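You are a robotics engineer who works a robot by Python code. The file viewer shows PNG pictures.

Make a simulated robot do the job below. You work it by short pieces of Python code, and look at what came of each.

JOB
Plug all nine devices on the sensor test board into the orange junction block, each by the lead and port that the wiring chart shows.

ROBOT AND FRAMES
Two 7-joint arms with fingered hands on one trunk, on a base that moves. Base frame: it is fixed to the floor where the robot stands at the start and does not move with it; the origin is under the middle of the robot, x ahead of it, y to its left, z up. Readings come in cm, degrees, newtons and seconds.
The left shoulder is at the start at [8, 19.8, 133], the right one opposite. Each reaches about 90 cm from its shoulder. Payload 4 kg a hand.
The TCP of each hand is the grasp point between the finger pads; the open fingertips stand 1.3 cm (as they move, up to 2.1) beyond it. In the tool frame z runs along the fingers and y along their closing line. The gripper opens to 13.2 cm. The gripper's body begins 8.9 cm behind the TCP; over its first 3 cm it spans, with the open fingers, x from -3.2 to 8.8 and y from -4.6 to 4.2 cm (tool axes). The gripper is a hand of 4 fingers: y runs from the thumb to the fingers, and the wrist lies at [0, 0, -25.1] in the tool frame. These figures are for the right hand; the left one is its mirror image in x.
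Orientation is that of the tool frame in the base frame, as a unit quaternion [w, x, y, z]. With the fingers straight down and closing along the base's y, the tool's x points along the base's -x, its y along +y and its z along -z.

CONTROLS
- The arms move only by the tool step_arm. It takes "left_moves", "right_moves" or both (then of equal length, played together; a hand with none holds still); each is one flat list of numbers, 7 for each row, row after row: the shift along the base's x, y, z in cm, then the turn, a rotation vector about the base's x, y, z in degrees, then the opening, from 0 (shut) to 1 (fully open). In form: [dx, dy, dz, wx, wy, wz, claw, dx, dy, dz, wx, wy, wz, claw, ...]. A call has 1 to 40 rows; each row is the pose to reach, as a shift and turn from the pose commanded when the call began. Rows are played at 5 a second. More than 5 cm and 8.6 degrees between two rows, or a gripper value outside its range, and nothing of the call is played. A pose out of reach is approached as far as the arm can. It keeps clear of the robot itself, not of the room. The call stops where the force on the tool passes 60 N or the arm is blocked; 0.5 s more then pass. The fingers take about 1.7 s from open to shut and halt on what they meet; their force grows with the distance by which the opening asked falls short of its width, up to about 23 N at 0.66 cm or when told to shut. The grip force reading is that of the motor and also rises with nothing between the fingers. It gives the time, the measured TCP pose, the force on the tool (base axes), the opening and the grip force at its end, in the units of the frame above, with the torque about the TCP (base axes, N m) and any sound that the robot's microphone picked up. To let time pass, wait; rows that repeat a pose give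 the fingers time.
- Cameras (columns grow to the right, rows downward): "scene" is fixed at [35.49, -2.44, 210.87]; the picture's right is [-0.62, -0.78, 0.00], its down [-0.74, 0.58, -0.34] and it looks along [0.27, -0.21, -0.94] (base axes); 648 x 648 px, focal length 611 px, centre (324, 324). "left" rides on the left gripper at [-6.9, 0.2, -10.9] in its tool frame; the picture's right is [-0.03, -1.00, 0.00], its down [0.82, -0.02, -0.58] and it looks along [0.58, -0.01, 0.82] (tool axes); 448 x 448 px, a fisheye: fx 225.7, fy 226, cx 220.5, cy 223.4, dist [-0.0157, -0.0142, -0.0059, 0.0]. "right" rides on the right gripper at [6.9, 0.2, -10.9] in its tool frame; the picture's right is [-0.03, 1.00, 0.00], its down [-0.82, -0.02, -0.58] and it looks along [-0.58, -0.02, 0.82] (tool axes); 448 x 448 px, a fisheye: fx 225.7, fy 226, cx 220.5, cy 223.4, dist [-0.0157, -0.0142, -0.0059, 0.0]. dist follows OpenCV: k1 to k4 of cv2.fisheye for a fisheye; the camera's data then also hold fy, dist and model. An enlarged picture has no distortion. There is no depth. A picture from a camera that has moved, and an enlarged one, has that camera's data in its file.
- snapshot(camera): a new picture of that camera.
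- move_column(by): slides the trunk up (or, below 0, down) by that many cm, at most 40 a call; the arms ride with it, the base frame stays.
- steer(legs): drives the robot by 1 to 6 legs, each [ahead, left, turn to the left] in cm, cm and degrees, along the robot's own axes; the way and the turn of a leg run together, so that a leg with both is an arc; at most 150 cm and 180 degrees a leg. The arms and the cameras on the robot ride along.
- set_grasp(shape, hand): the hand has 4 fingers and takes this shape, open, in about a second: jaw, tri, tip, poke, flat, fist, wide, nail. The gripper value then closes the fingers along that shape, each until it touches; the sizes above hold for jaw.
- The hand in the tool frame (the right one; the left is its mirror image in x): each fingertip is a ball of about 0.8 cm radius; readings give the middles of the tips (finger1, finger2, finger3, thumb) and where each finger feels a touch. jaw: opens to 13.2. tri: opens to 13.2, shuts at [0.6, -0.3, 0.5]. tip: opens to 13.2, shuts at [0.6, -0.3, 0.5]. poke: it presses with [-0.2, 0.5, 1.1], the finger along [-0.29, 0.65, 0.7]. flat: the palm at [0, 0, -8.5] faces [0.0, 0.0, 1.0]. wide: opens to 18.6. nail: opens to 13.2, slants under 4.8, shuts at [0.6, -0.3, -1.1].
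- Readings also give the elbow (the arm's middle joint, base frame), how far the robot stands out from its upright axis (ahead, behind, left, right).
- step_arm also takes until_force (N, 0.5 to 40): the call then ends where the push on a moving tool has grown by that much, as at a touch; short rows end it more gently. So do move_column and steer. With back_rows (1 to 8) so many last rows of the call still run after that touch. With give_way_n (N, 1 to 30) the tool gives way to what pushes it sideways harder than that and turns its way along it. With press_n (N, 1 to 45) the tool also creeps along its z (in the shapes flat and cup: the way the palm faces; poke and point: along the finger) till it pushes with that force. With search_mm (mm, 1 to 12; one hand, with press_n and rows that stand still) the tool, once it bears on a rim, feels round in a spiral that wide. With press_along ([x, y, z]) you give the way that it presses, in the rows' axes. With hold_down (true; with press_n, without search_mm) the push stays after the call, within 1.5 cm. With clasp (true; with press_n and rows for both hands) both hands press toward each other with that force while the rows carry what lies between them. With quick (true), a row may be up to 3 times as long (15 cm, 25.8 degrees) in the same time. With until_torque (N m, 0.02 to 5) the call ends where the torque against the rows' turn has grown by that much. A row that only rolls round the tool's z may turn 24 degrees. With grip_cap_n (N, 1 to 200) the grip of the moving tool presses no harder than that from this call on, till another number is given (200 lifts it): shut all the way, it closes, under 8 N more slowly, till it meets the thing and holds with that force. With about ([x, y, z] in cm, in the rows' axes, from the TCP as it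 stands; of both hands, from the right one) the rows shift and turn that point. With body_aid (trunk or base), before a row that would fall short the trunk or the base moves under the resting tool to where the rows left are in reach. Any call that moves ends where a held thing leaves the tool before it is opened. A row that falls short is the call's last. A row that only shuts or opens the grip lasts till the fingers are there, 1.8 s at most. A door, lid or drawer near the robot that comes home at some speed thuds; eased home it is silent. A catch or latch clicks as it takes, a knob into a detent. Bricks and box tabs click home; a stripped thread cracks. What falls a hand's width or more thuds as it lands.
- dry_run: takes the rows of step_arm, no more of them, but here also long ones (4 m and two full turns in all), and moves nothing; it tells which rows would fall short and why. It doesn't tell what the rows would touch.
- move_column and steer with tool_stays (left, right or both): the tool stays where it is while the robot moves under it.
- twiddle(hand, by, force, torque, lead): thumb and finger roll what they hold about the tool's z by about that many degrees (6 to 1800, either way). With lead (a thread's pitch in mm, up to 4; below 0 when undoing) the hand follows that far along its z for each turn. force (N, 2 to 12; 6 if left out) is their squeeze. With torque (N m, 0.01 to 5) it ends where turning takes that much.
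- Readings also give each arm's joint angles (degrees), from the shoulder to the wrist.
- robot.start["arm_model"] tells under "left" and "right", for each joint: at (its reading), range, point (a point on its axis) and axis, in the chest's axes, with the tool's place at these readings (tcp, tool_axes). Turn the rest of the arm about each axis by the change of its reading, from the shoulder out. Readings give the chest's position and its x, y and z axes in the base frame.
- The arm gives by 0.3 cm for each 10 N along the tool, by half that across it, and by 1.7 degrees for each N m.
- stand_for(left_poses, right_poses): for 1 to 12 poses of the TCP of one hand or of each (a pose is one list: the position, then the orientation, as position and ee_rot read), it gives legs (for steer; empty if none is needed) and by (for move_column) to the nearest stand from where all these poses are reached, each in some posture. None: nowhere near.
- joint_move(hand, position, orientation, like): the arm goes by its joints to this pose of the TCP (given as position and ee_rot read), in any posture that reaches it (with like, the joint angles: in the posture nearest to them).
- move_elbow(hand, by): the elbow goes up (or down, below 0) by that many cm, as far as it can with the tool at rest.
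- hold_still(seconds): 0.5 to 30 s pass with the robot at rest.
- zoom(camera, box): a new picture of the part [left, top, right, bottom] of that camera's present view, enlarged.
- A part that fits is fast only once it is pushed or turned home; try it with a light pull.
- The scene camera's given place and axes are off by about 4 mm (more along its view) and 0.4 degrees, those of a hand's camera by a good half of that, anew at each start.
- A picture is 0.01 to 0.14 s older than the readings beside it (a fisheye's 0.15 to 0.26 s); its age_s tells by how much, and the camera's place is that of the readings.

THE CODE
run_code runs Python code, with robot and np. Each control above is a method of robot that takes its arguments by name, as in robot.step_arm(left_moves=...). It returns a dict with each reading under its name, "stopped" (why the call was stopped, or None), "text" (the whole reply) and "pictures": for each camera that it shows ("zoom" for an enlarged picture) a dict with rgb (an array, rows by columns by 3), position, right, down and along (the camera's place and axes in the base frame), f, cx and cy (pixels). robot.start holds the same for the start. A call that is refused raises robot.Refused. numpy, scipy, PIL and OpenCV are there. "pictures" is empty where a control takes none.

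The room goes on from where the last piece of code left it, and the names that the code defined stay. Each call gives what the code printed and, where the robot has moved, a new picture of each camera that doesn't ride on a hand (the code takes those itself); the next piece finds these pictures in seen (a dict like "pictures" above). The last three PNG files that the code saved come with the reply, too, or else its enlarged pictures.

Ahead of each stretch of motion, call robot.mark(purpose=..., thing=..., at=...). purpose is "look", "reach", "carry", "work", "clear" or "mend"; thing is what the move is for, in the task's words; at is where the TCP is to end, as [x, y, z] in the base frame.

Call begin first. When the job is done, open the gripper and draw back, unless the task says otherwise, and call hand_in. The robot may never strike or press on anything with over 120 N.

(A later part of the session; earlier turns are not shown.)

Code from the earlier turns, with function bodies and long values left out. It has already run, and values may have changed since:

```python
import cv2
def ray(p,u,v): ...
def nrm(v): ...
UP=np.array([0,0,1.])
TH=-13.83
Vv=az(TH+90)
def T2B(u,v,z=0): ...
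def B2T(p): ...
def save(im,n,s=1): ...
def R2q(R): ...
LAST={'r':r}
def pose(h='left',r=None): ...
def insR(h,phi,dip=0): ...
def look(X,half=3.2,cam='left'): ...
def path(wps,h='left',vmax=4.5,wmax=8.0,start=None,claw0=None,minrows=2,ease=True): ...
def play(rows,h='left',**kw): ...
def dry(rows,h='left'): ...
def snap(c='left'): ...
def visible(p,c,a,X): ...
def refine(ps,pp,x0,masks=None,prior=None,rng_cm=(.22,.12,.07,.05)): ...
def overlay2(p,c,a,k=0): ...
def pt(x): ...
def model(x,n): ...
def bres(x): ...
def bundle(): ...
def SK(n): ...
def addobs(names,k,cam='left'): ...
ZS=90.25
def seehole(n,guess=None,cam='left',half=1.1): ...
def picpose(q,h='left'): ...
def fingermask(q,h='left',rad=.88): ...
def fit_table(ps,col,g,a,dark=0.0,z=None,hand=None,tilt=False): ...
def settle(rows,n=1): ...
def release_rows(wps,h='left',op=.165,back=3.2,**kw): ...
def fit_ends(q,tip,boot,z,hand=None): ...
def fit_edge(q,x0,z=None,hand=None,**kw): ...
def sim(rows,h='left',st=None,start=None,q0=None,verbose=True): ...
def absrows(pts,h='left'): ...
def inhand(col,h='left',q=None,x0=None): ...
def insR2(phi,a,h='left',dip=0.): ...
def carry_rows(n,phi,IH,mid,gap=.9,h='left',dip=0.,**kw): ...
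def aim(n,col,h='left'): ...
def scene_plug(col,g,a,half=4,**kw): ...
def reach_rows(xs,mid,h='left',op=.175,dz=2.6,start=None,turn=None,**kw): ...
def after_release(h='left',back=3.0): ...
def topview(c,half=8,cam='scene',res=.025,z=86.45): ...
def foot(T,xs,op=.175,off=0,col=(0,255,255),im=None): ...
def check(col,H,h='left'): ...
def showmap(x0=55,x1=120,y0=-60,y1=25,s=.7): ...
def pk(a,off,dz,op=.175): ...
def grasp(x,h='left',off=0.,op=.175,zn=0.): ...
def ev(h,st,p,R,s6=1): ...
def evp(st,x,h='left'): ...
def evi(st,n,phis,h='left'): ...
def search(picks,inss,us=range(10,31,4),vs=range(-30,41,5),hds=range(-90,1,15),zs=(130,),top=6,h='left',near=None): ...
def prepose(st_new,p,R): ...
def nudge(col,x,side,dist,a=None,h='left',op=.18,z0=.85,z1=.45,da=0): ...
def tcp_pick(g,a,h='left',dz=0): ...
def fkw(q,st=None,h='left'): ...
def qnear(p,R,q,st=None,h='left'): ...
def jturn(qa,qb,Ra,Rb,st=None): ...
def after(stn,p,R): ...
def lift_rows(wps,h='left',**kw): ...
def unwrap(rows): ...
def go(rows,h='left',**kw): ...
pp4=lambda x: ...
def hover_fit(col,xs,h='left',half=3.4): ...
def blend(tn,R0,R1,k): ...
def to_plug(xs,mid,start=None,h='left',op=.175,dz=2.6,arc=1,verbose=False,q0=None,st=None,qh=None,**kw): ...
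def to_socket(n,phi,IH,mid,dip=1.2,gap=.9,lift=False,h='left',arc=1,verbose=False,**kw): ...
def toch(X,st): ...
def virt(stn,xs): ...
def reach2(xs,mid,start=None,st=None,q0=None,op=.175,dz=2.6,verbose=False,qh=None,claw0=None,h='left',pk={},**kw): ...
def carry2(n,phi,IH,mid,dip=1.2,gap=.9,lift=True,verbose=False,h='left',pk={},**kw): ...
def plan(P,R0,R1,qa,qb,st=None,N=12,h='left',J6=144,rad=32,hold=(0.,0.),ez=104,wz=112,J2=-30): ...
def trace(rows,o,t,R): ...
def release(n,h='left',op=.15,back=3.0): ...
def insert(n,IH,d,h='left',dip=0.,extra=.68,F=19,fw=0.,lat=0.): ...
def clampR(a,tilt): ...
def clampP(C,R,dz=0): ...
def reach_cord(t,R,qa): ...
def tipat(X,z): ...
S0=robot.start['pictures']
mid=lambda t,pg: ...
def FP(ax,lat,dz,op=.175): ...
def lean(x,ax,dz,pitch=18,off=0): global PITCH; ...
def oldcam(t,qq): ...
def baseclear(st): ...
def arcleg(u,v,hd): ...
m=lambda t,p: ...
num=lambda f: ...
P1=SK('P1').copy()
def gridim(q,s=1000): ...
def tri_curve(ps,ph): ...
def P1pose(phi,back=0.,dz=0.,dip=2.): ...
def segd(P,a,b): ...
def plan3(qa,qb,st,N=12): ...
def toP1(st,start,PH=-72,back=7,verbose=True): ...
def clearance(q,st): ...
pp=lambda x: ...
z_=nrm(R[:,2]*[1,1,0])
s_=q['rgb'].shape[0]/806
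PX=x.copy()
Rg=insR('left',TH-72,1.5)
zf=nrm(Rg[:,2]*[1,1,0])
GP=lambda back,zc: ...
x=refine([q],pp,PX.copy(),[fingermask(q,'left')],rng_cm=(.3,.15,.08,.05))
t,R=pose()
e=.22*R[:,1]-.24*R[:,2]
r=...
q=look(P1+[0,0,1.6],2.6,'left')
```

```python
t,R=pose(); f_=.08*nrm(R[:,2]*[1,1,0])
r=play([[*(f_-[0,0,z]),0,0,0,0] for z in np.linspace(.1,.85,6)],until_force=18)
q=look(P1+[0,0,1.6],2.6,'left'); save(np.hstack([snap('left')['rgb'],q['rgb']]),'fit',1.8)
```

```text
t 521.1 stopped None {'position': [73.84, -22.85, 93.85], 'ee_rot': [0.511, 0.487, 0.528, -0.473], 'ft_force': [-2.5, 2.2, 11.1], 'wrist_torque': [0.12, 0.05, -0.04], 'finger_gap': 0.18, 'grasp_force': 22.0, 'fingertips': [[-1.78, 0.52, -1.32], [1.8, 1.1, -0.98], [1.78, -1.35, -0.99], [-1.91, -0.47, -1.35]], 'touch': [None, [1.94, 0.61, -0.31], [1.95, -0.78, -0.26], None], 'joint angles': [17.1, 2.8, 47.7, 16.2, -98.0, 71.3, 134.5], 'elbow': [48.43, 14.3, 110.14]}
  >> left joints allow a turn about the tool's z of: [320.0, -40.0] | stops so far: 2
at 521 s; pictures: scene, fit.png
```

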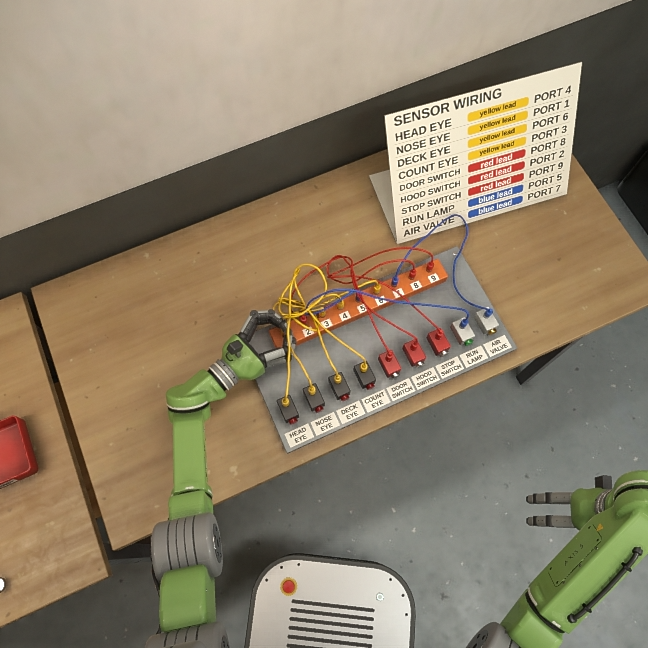

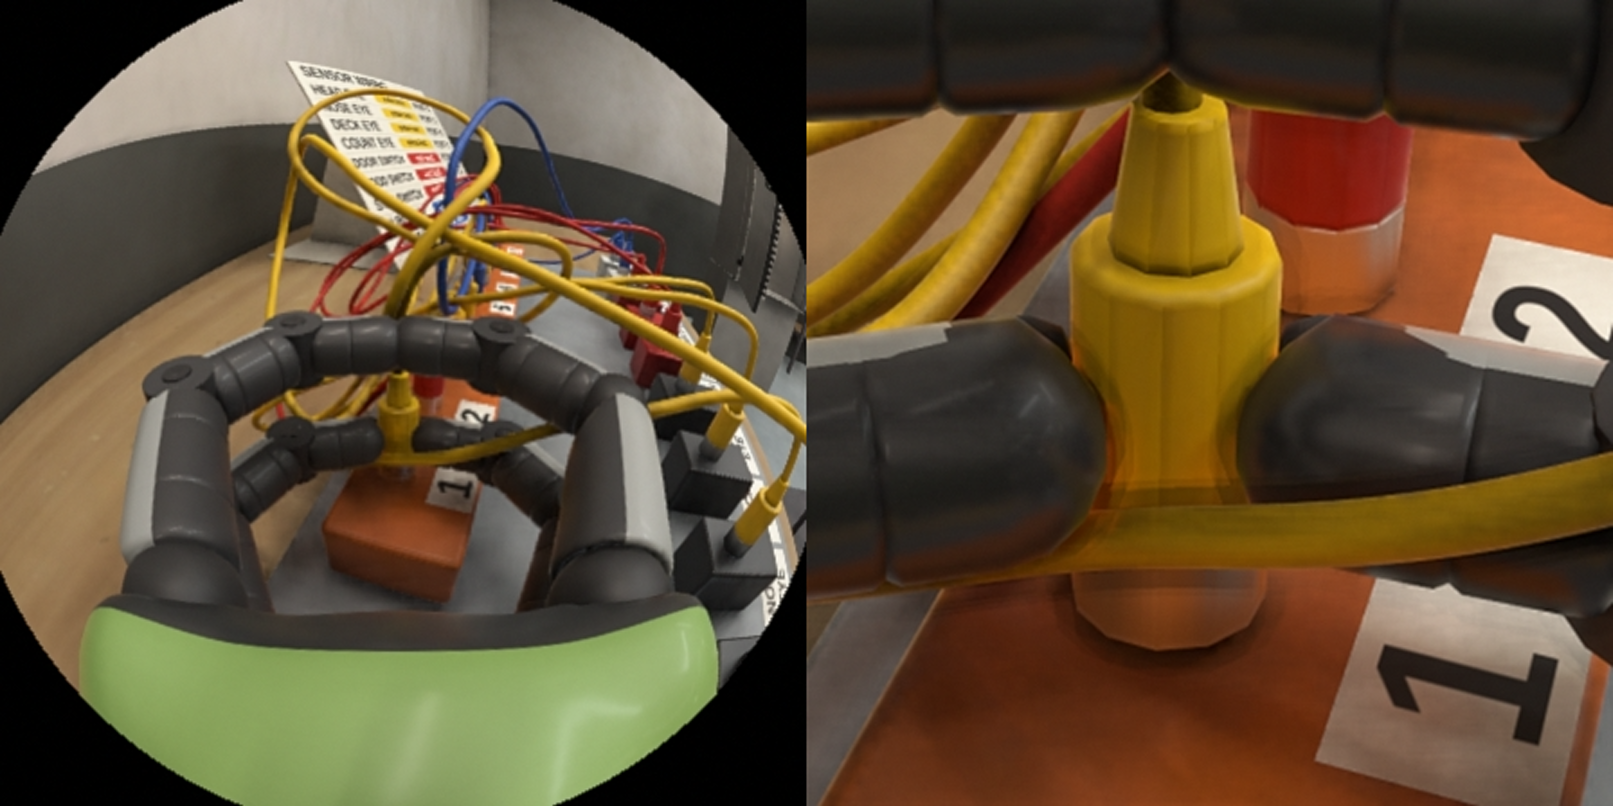

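```python
t,R=pose(); f_=.2*nrm(R[:,2]*[1,1,0])-.1*R[:,1]*[1,1,0]
r=play([[*(f_*min(1,i/3)-[0,0,z]),0,0,0,0] for i,z in enumerate(np.linspace(.1,.75,6),1)],until_force=10)
q=look(P1+[0,0,1.6],2.6,'left'); save(np.hstack([snap('left')['rgb'],q['rgb']]),'fit',1.8)
```

```text
t 522.8 stopped None {'position': [73.88, -22.81, 93.39], 'ee_rot': [0.512, 0.488, 0.526, -0.472], 'ft_force': [-2.1, 5.1, 17.9], 'wrist_torque': [0.14, 0.0, -0.02], 'finger_gap': 0.18, 'grasp_force': 22.4, 'fingertips': [[-1.78, 0.52, -1.32], [1.8, 1.1, -0.98], [1.78, -1.35, -0.99], [-1.91, -0.47, -1.35]], 'touch': [None, [1.63, 0.56, -0.38], [1.43, -0.83, -0.24], None], 'joint angles': [17.0, 4.3, 45.8, 15.8, -97.3, 71.4, 133.2], 'elbow': [48.68, 14.28, 109.96]}
  >> left joints allow a turn about the tool's z of: [320.0, -40.0] | stops so far: 2
at 523 s; pictures: scene, fit.png
```

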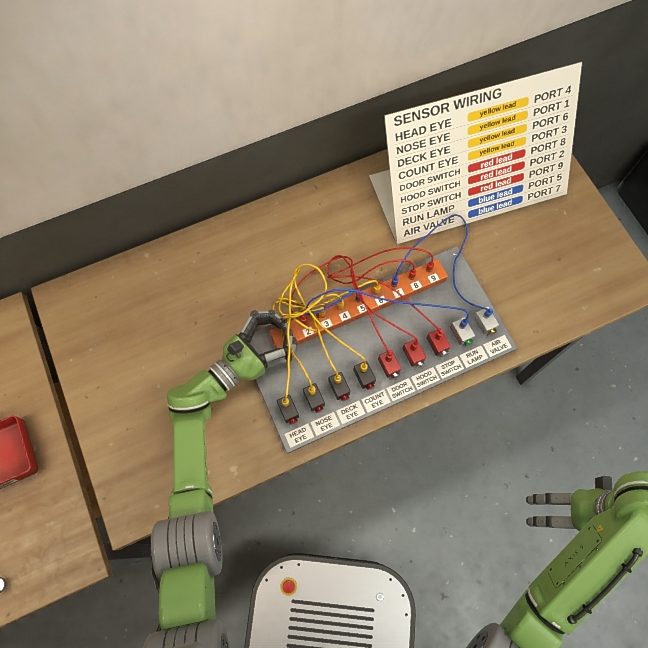

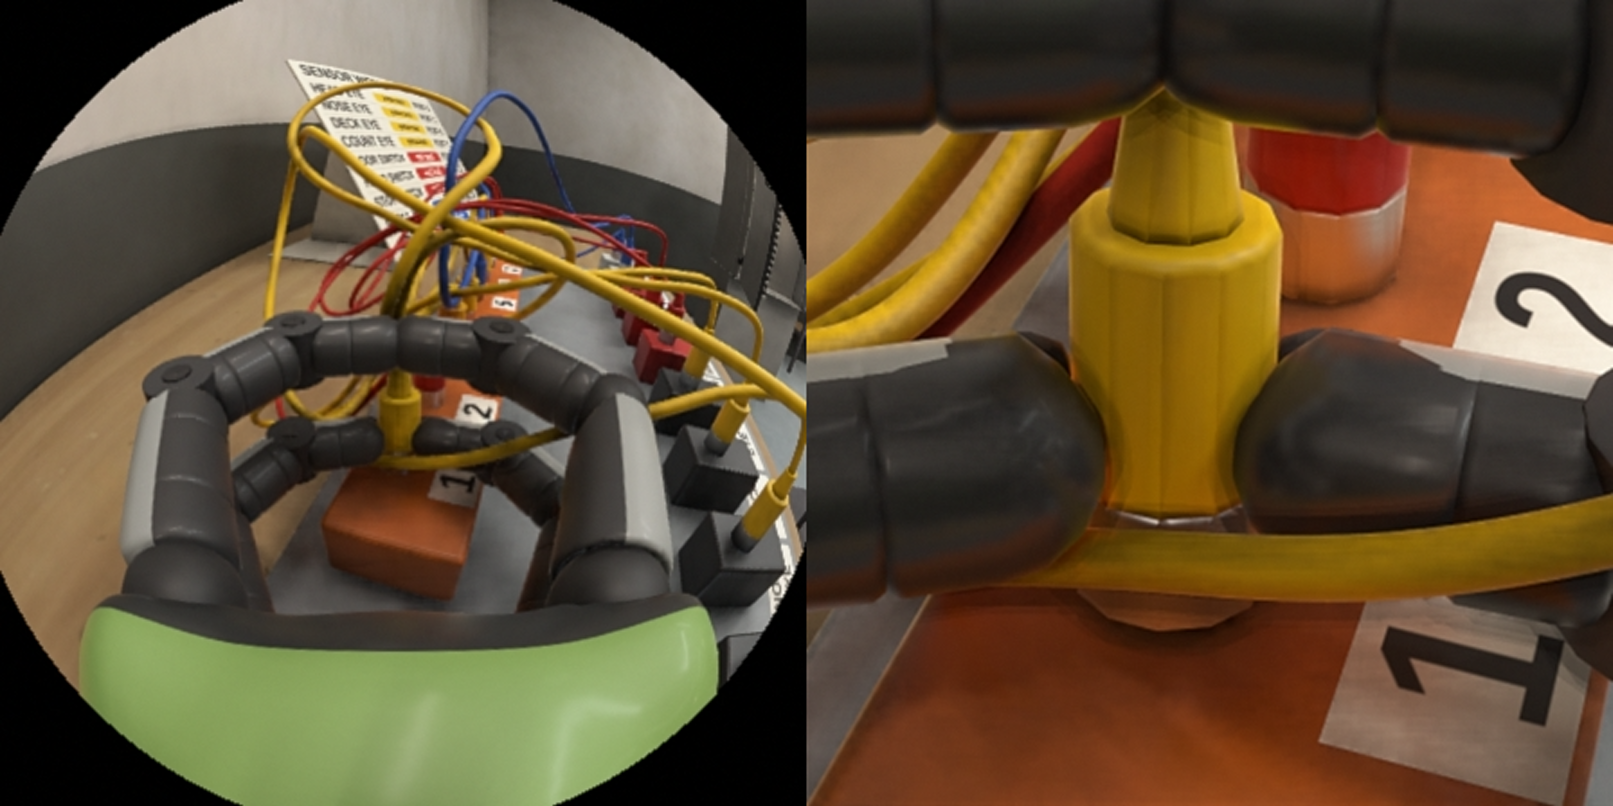

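```python
t,R=pose(); f_=-.42*nrm(R[:,2]*[1,1,0])-.16*R[:,1]*[1,1,0]
r=play([[*(f_*s_-[0,0,z]),0,0,0,0] for s_,z in((.3,.03),(.65,.08),(1,.15),(1,.15),(1,.15))],until_force=14)
q=look(P1+[0,0,1.6],2.6,'left'); save(np.hstack([snap('left')['rgb'],q['rgb']]),'fit',1.8)
```

```text
t 524.0 stopped None {'position': [73.86, -22.63, 93.16], 'ee_rot': [0.513, 0.487, 0.526, -0.472], 'ft_force': [0.3, 0.6, 13.8], 'mean force': [-0.24, 0.68, 14.6], 'wrist_torque': [0.1, 0.0, -0.01], 'finger_gap': 0.11, 'grasp_force': 22.2, 'fingertips': [[-1.78, 0.52, -1.32], [1.8, 1.1, -0.98], [1.67, -1.15, -1.1], [-1.91, -0.47, -1.35]], 'touch': [None, [1.83, 0.64, -0.45], [1.74, -0.65, -0.45], None], 'joint angles': [17.2, 3.9, 45.6, 16.0, -97.2, 71.7, 132.6], 'elbow': [48.42, 14.25, 109.86]}
  >> left joints allow a turn about the tool's z of: [320.0, -40.0] | stops so far: 2
at 524 s; pictures: scene, fit.png
```

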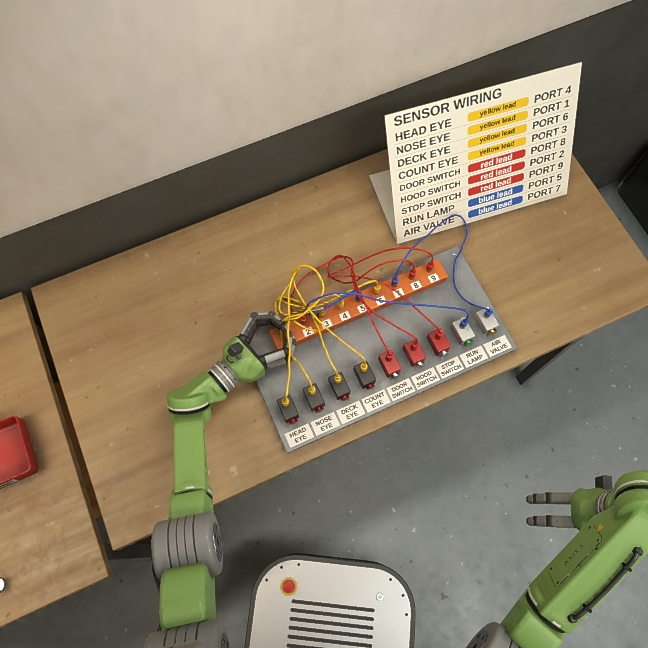

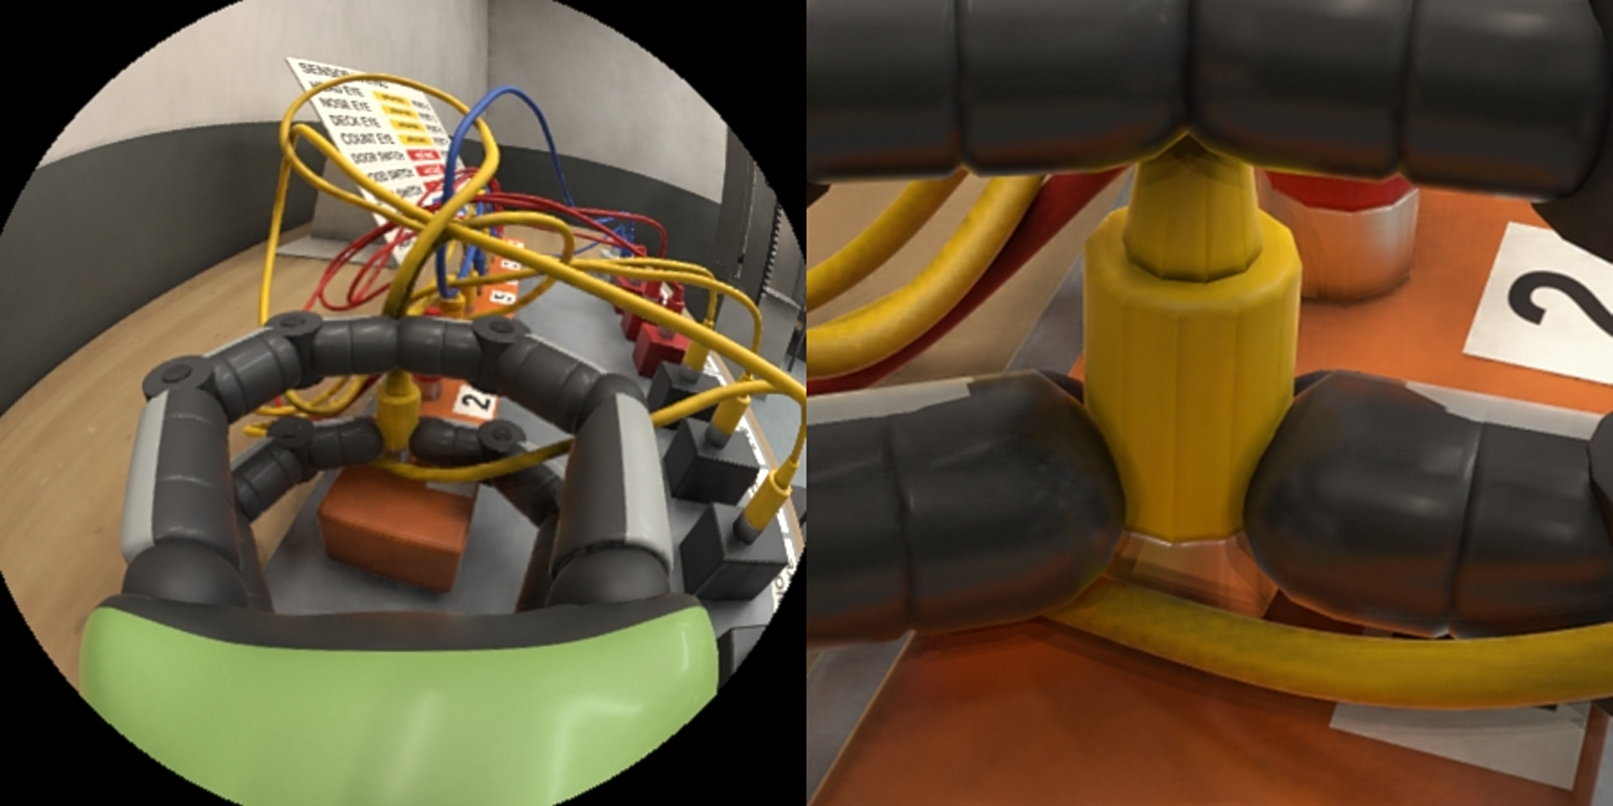

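```python
robot.mark(purpose='clear',thing='plug in port 1',at=GP(8,93.4).tolist())
t,R=pose()
r=play(absrows([(t+[0,0,.3],R,.2),(t+[0,0,.55],R,.2),(GP(.7,92.4),Rg,.2),(GP(1.5,93.0),Rg,.2),(GP(3.2,93.25),Rg,.2),(GP(5.5,93.3),Rg,.2),(GP(7.4,93.3),Rg,.2),(GP(8,93.3),Rg,.2)]))
q=look(P1+[0,0,2.2],3.6,'left'); save(np.hstack([snap('left')['rgb'],q['rgb']]),'fit',1.8)
```

```text
t 525.9 stopped None {'position': [73.06, -15.03, 94.07], 'ee_rot': [0.507, 0.488, 0.529, -0.475], 'ft_force': [-0.2, -0.5, -0.3], 'wrist_torque': [-0.03, 0.01, 0.01], 'finger_gap': 2.68, 'grasp_force': 0.0, 'fingertips': [[-1.82, 2.08, -1.0], [1.85, 2.21, -1.1], [1.77, -2.08, -1.12], [-1.94, -2.04, -1.01]], 'joint angles': [26.9, -10.6, 58.0, 21.5, -107.5, 82.2, 135.1], 'elbow': [45.45, 18.53, 109.52]}
  >> left joints allow a turn about the tool's z of: [320.0, -40.0] | stops so far: 2
at 526 s; pictures: scene, fit.png
```

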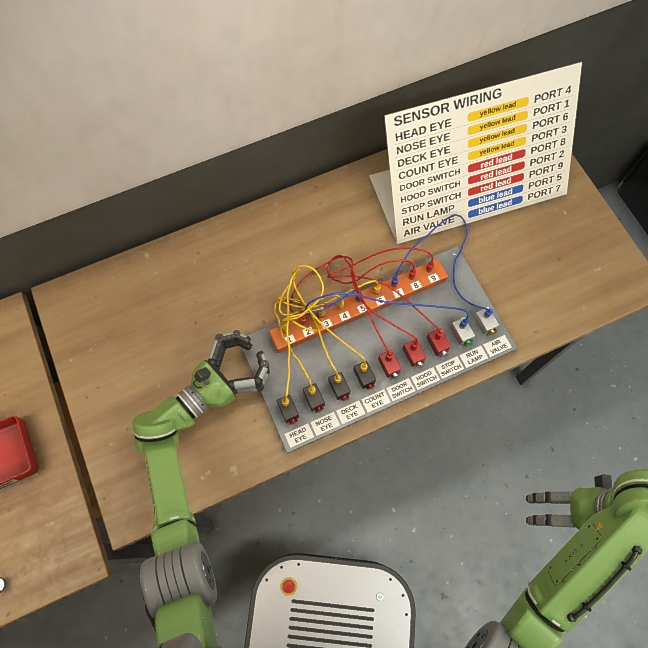

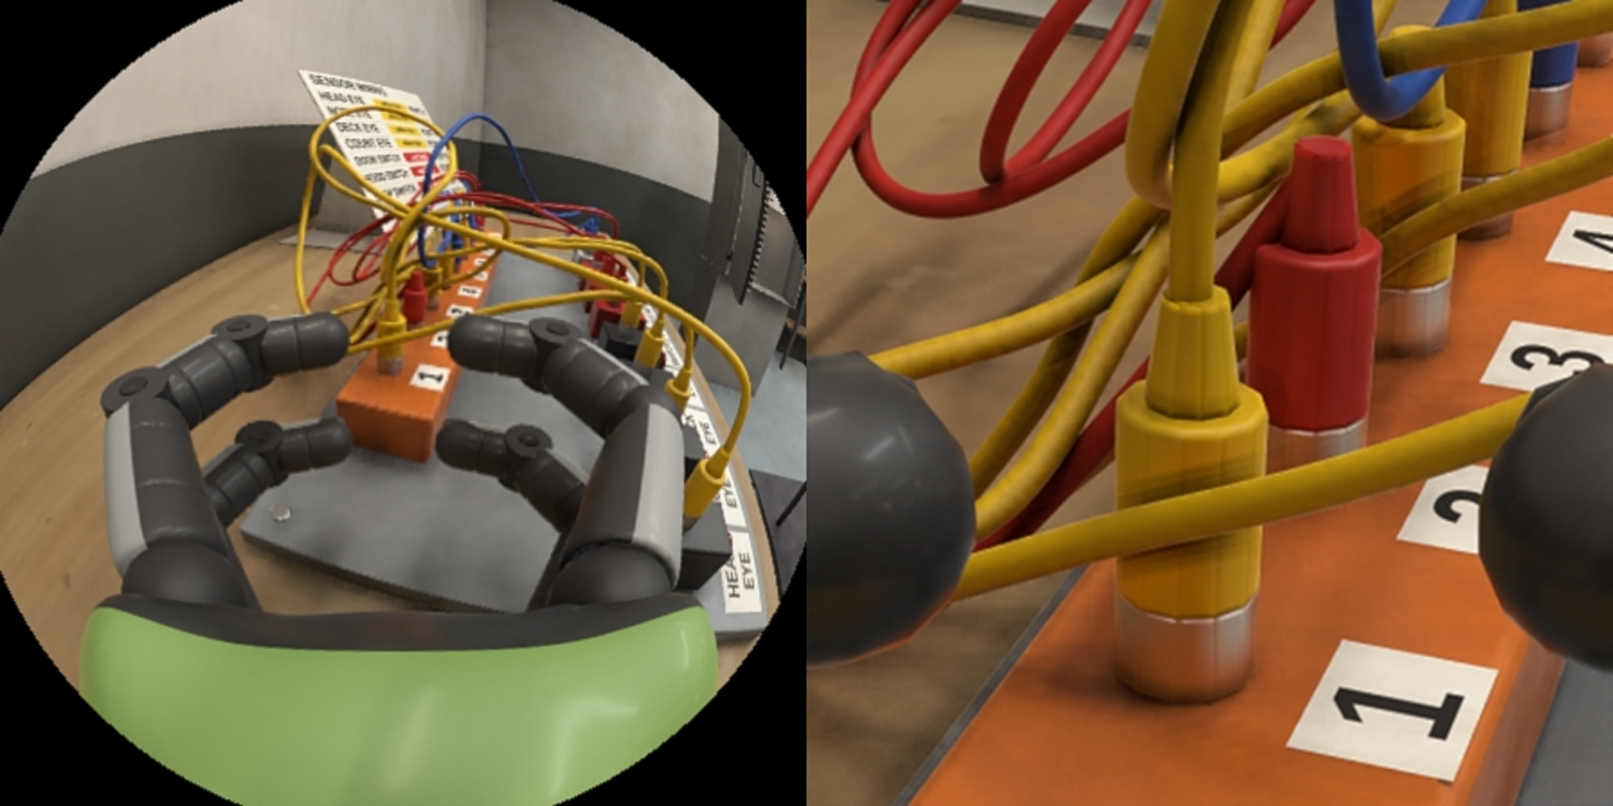

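```python
t,R=pose(); pe=T2B(73,14,102)
robot.mark(purpose='clear',thing='sensor test board',at=pe.tolist())
rows=path([(t+(pe-t)*[.5,.5,.35],R,.3),(pe,R,1)],vmax=3.2); rows=settle(rows); sim(rows); r=dry(rows)
if 'every row' in r['text']:
    go(rows)
    showmap(38,98,-72,0,.75)
    ims=[cv2.resize(look(SK(n)*[1,1,0]+[0,0,ZS+1.5],3,'left')['rgb'],(520,520)) for n in('D1','D2','D3')]; save(np.hstack(ims),'z')
```

```text
sim n 7 wrist radius min 38.7 dist 50.2 55.4 margin 25.8 step 6.3 J2min -19.0 J6 84.0 103.0 end [  44.  -19.   62.   42. -124.  103.  144.]
dry 7 every row is in reach
left fingertips at the last pose, as now bent (base frame): [[76.2, -2.8, 103.9], [76.3, -2.5, 100.3], [72.0, -2.9, 100.3], [72.0, -3.1, 104.0]]
t 527.8 stopped None {'position': [74.16, -3.9, 102.07], 'ee_rot': [0.507, 0.487, 0.528, -0.476], 'ft_force': [0.5, -0.5, 0.3], 'wrist_torque': [0.01, 0.0, 0.0], 'finger_gap': 10.55, 'grasp_force': 0.0, 'fingertips': [[-1.87, 6.56, 0.68], [1.81, 6.41, 0.57], [1.81, -6.41, 0.59], [-1.89, -6.3, 0.61]], 'joint angles': [43.5, -22.6, 73.1, 30.7, -123.1, 102.6, 139.8], 'elbow': [42.8, 21.48, 111.29]}
  >> left joints allow a turn about the tool's z of: [320.0, -40.0] | stops so far: 2
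at 528 s; pictures: scene, map.png, z.png
```

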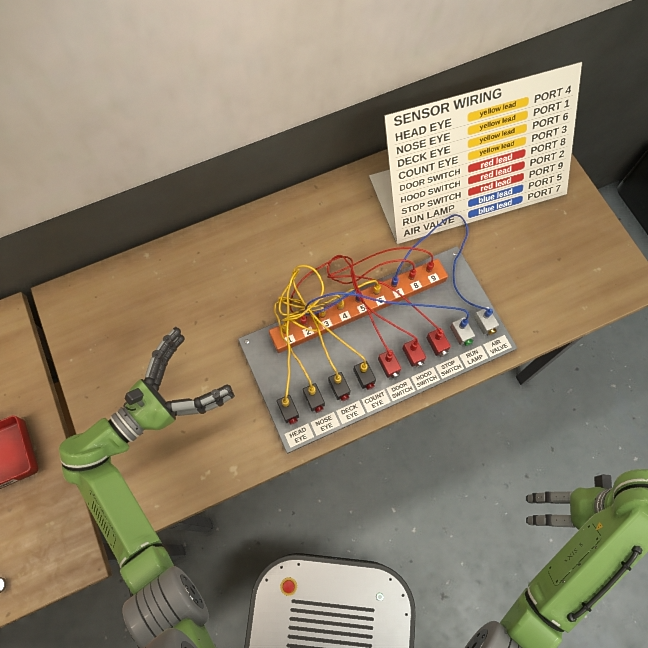

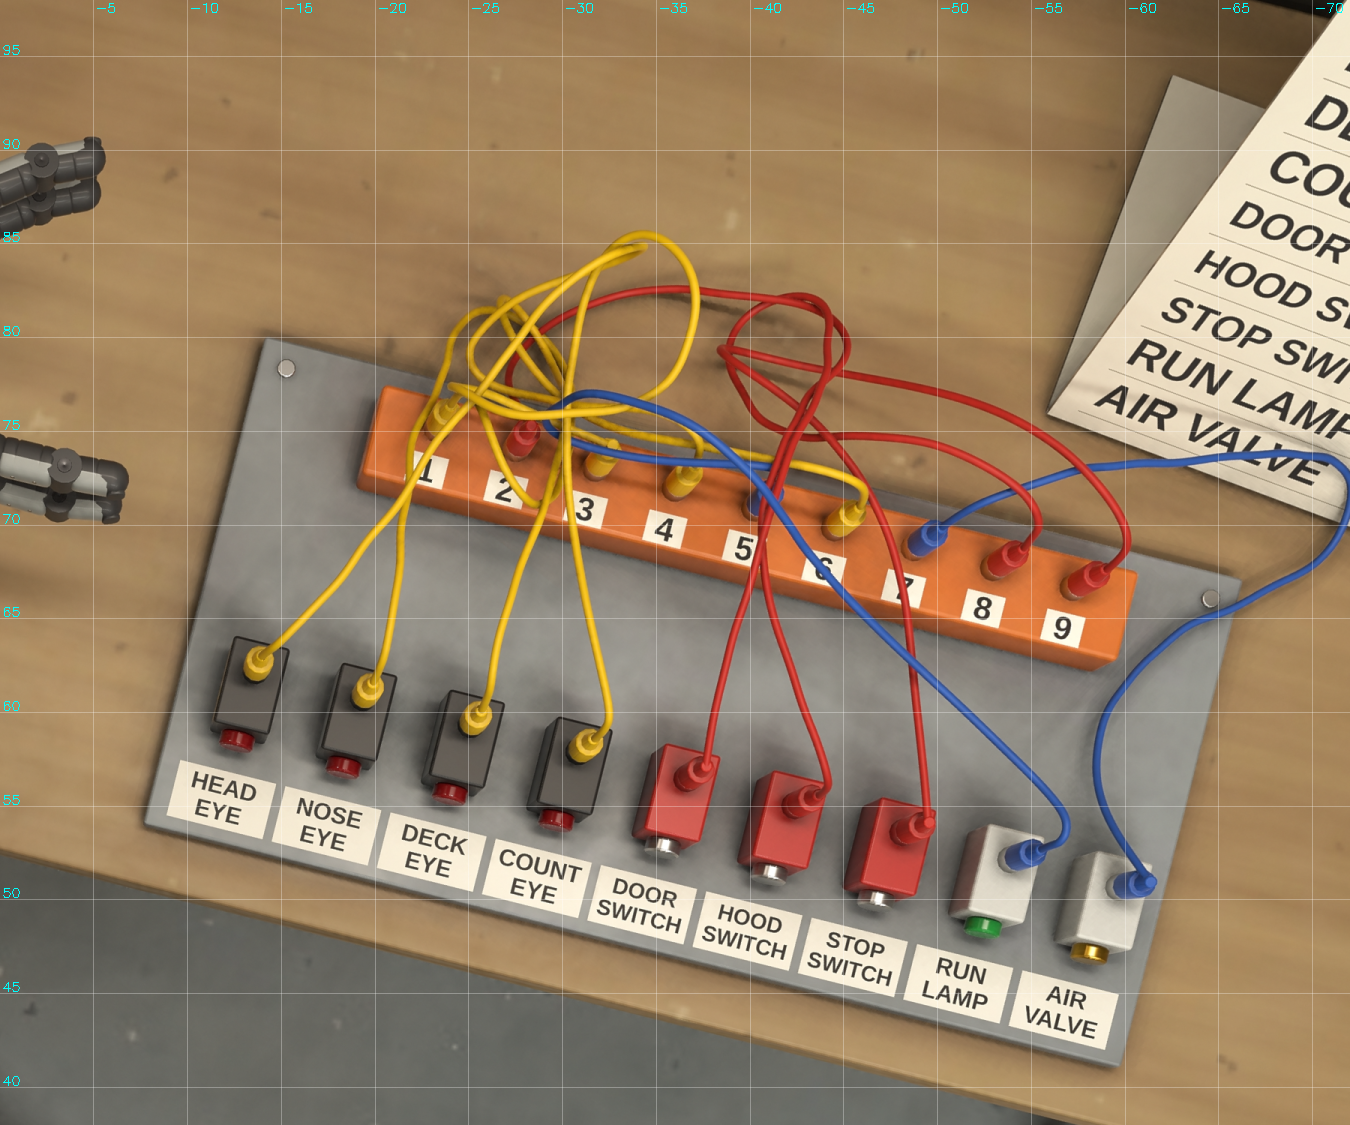

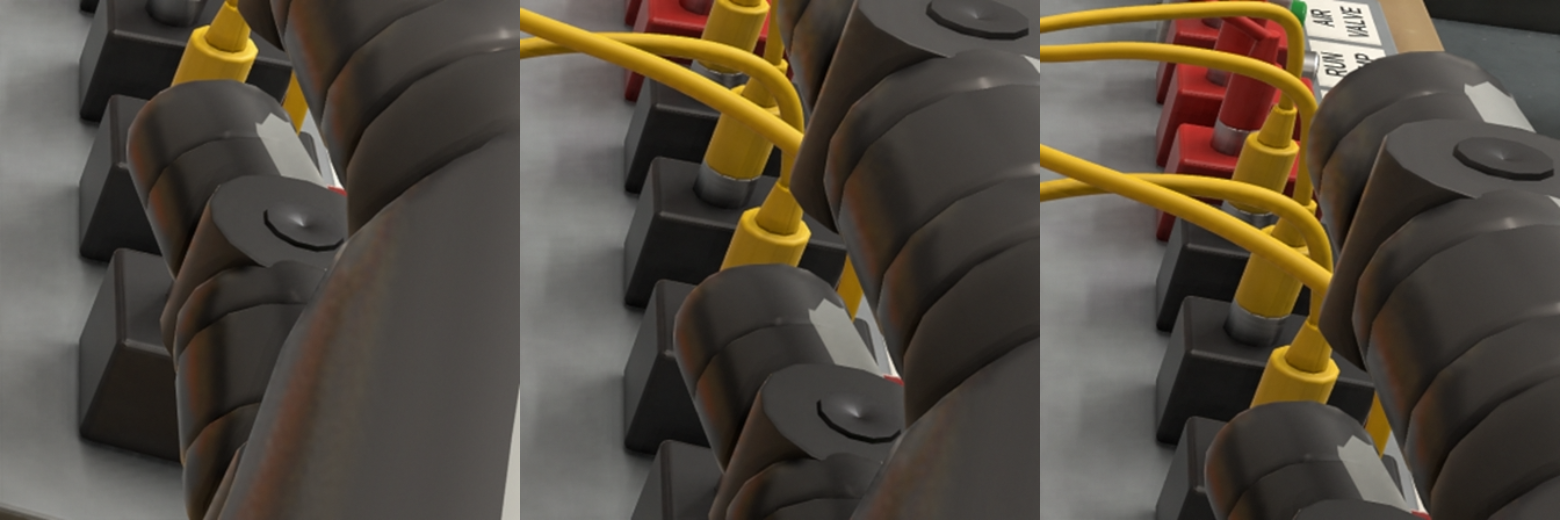

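```python
a=S0['scene']['rgb']; b=snap('scene')['rgb']
save(np.hstack([a,b,np.clip(np.abs(a.astype(int)-b)*3,0,255).astype(np.uint8)]),'z')
```

```text
at 528 s; pictures: z.png
```

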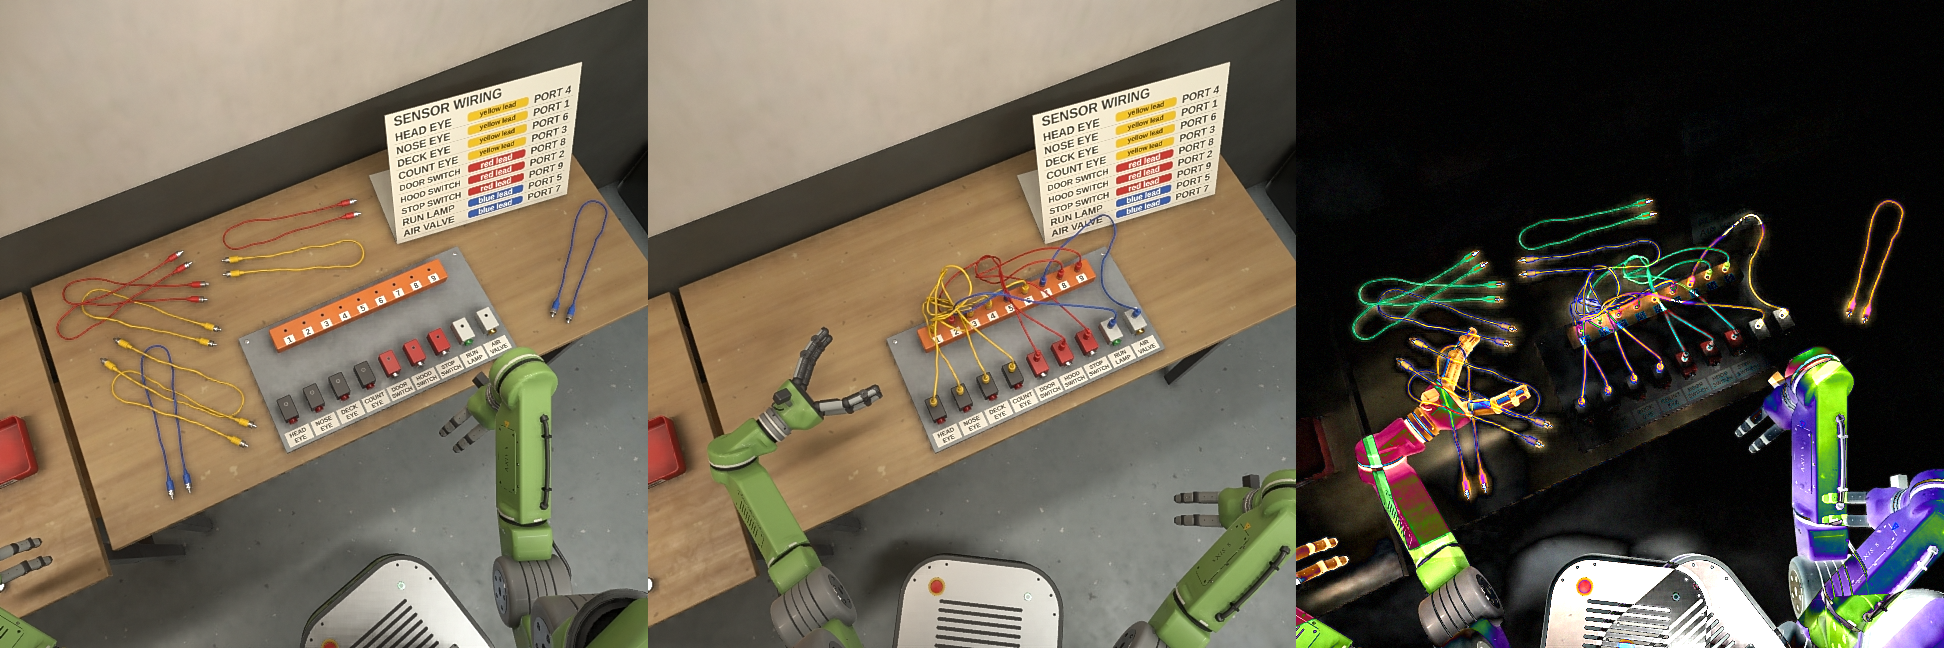

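Request:
hand_in()

```text
Handed in.
```

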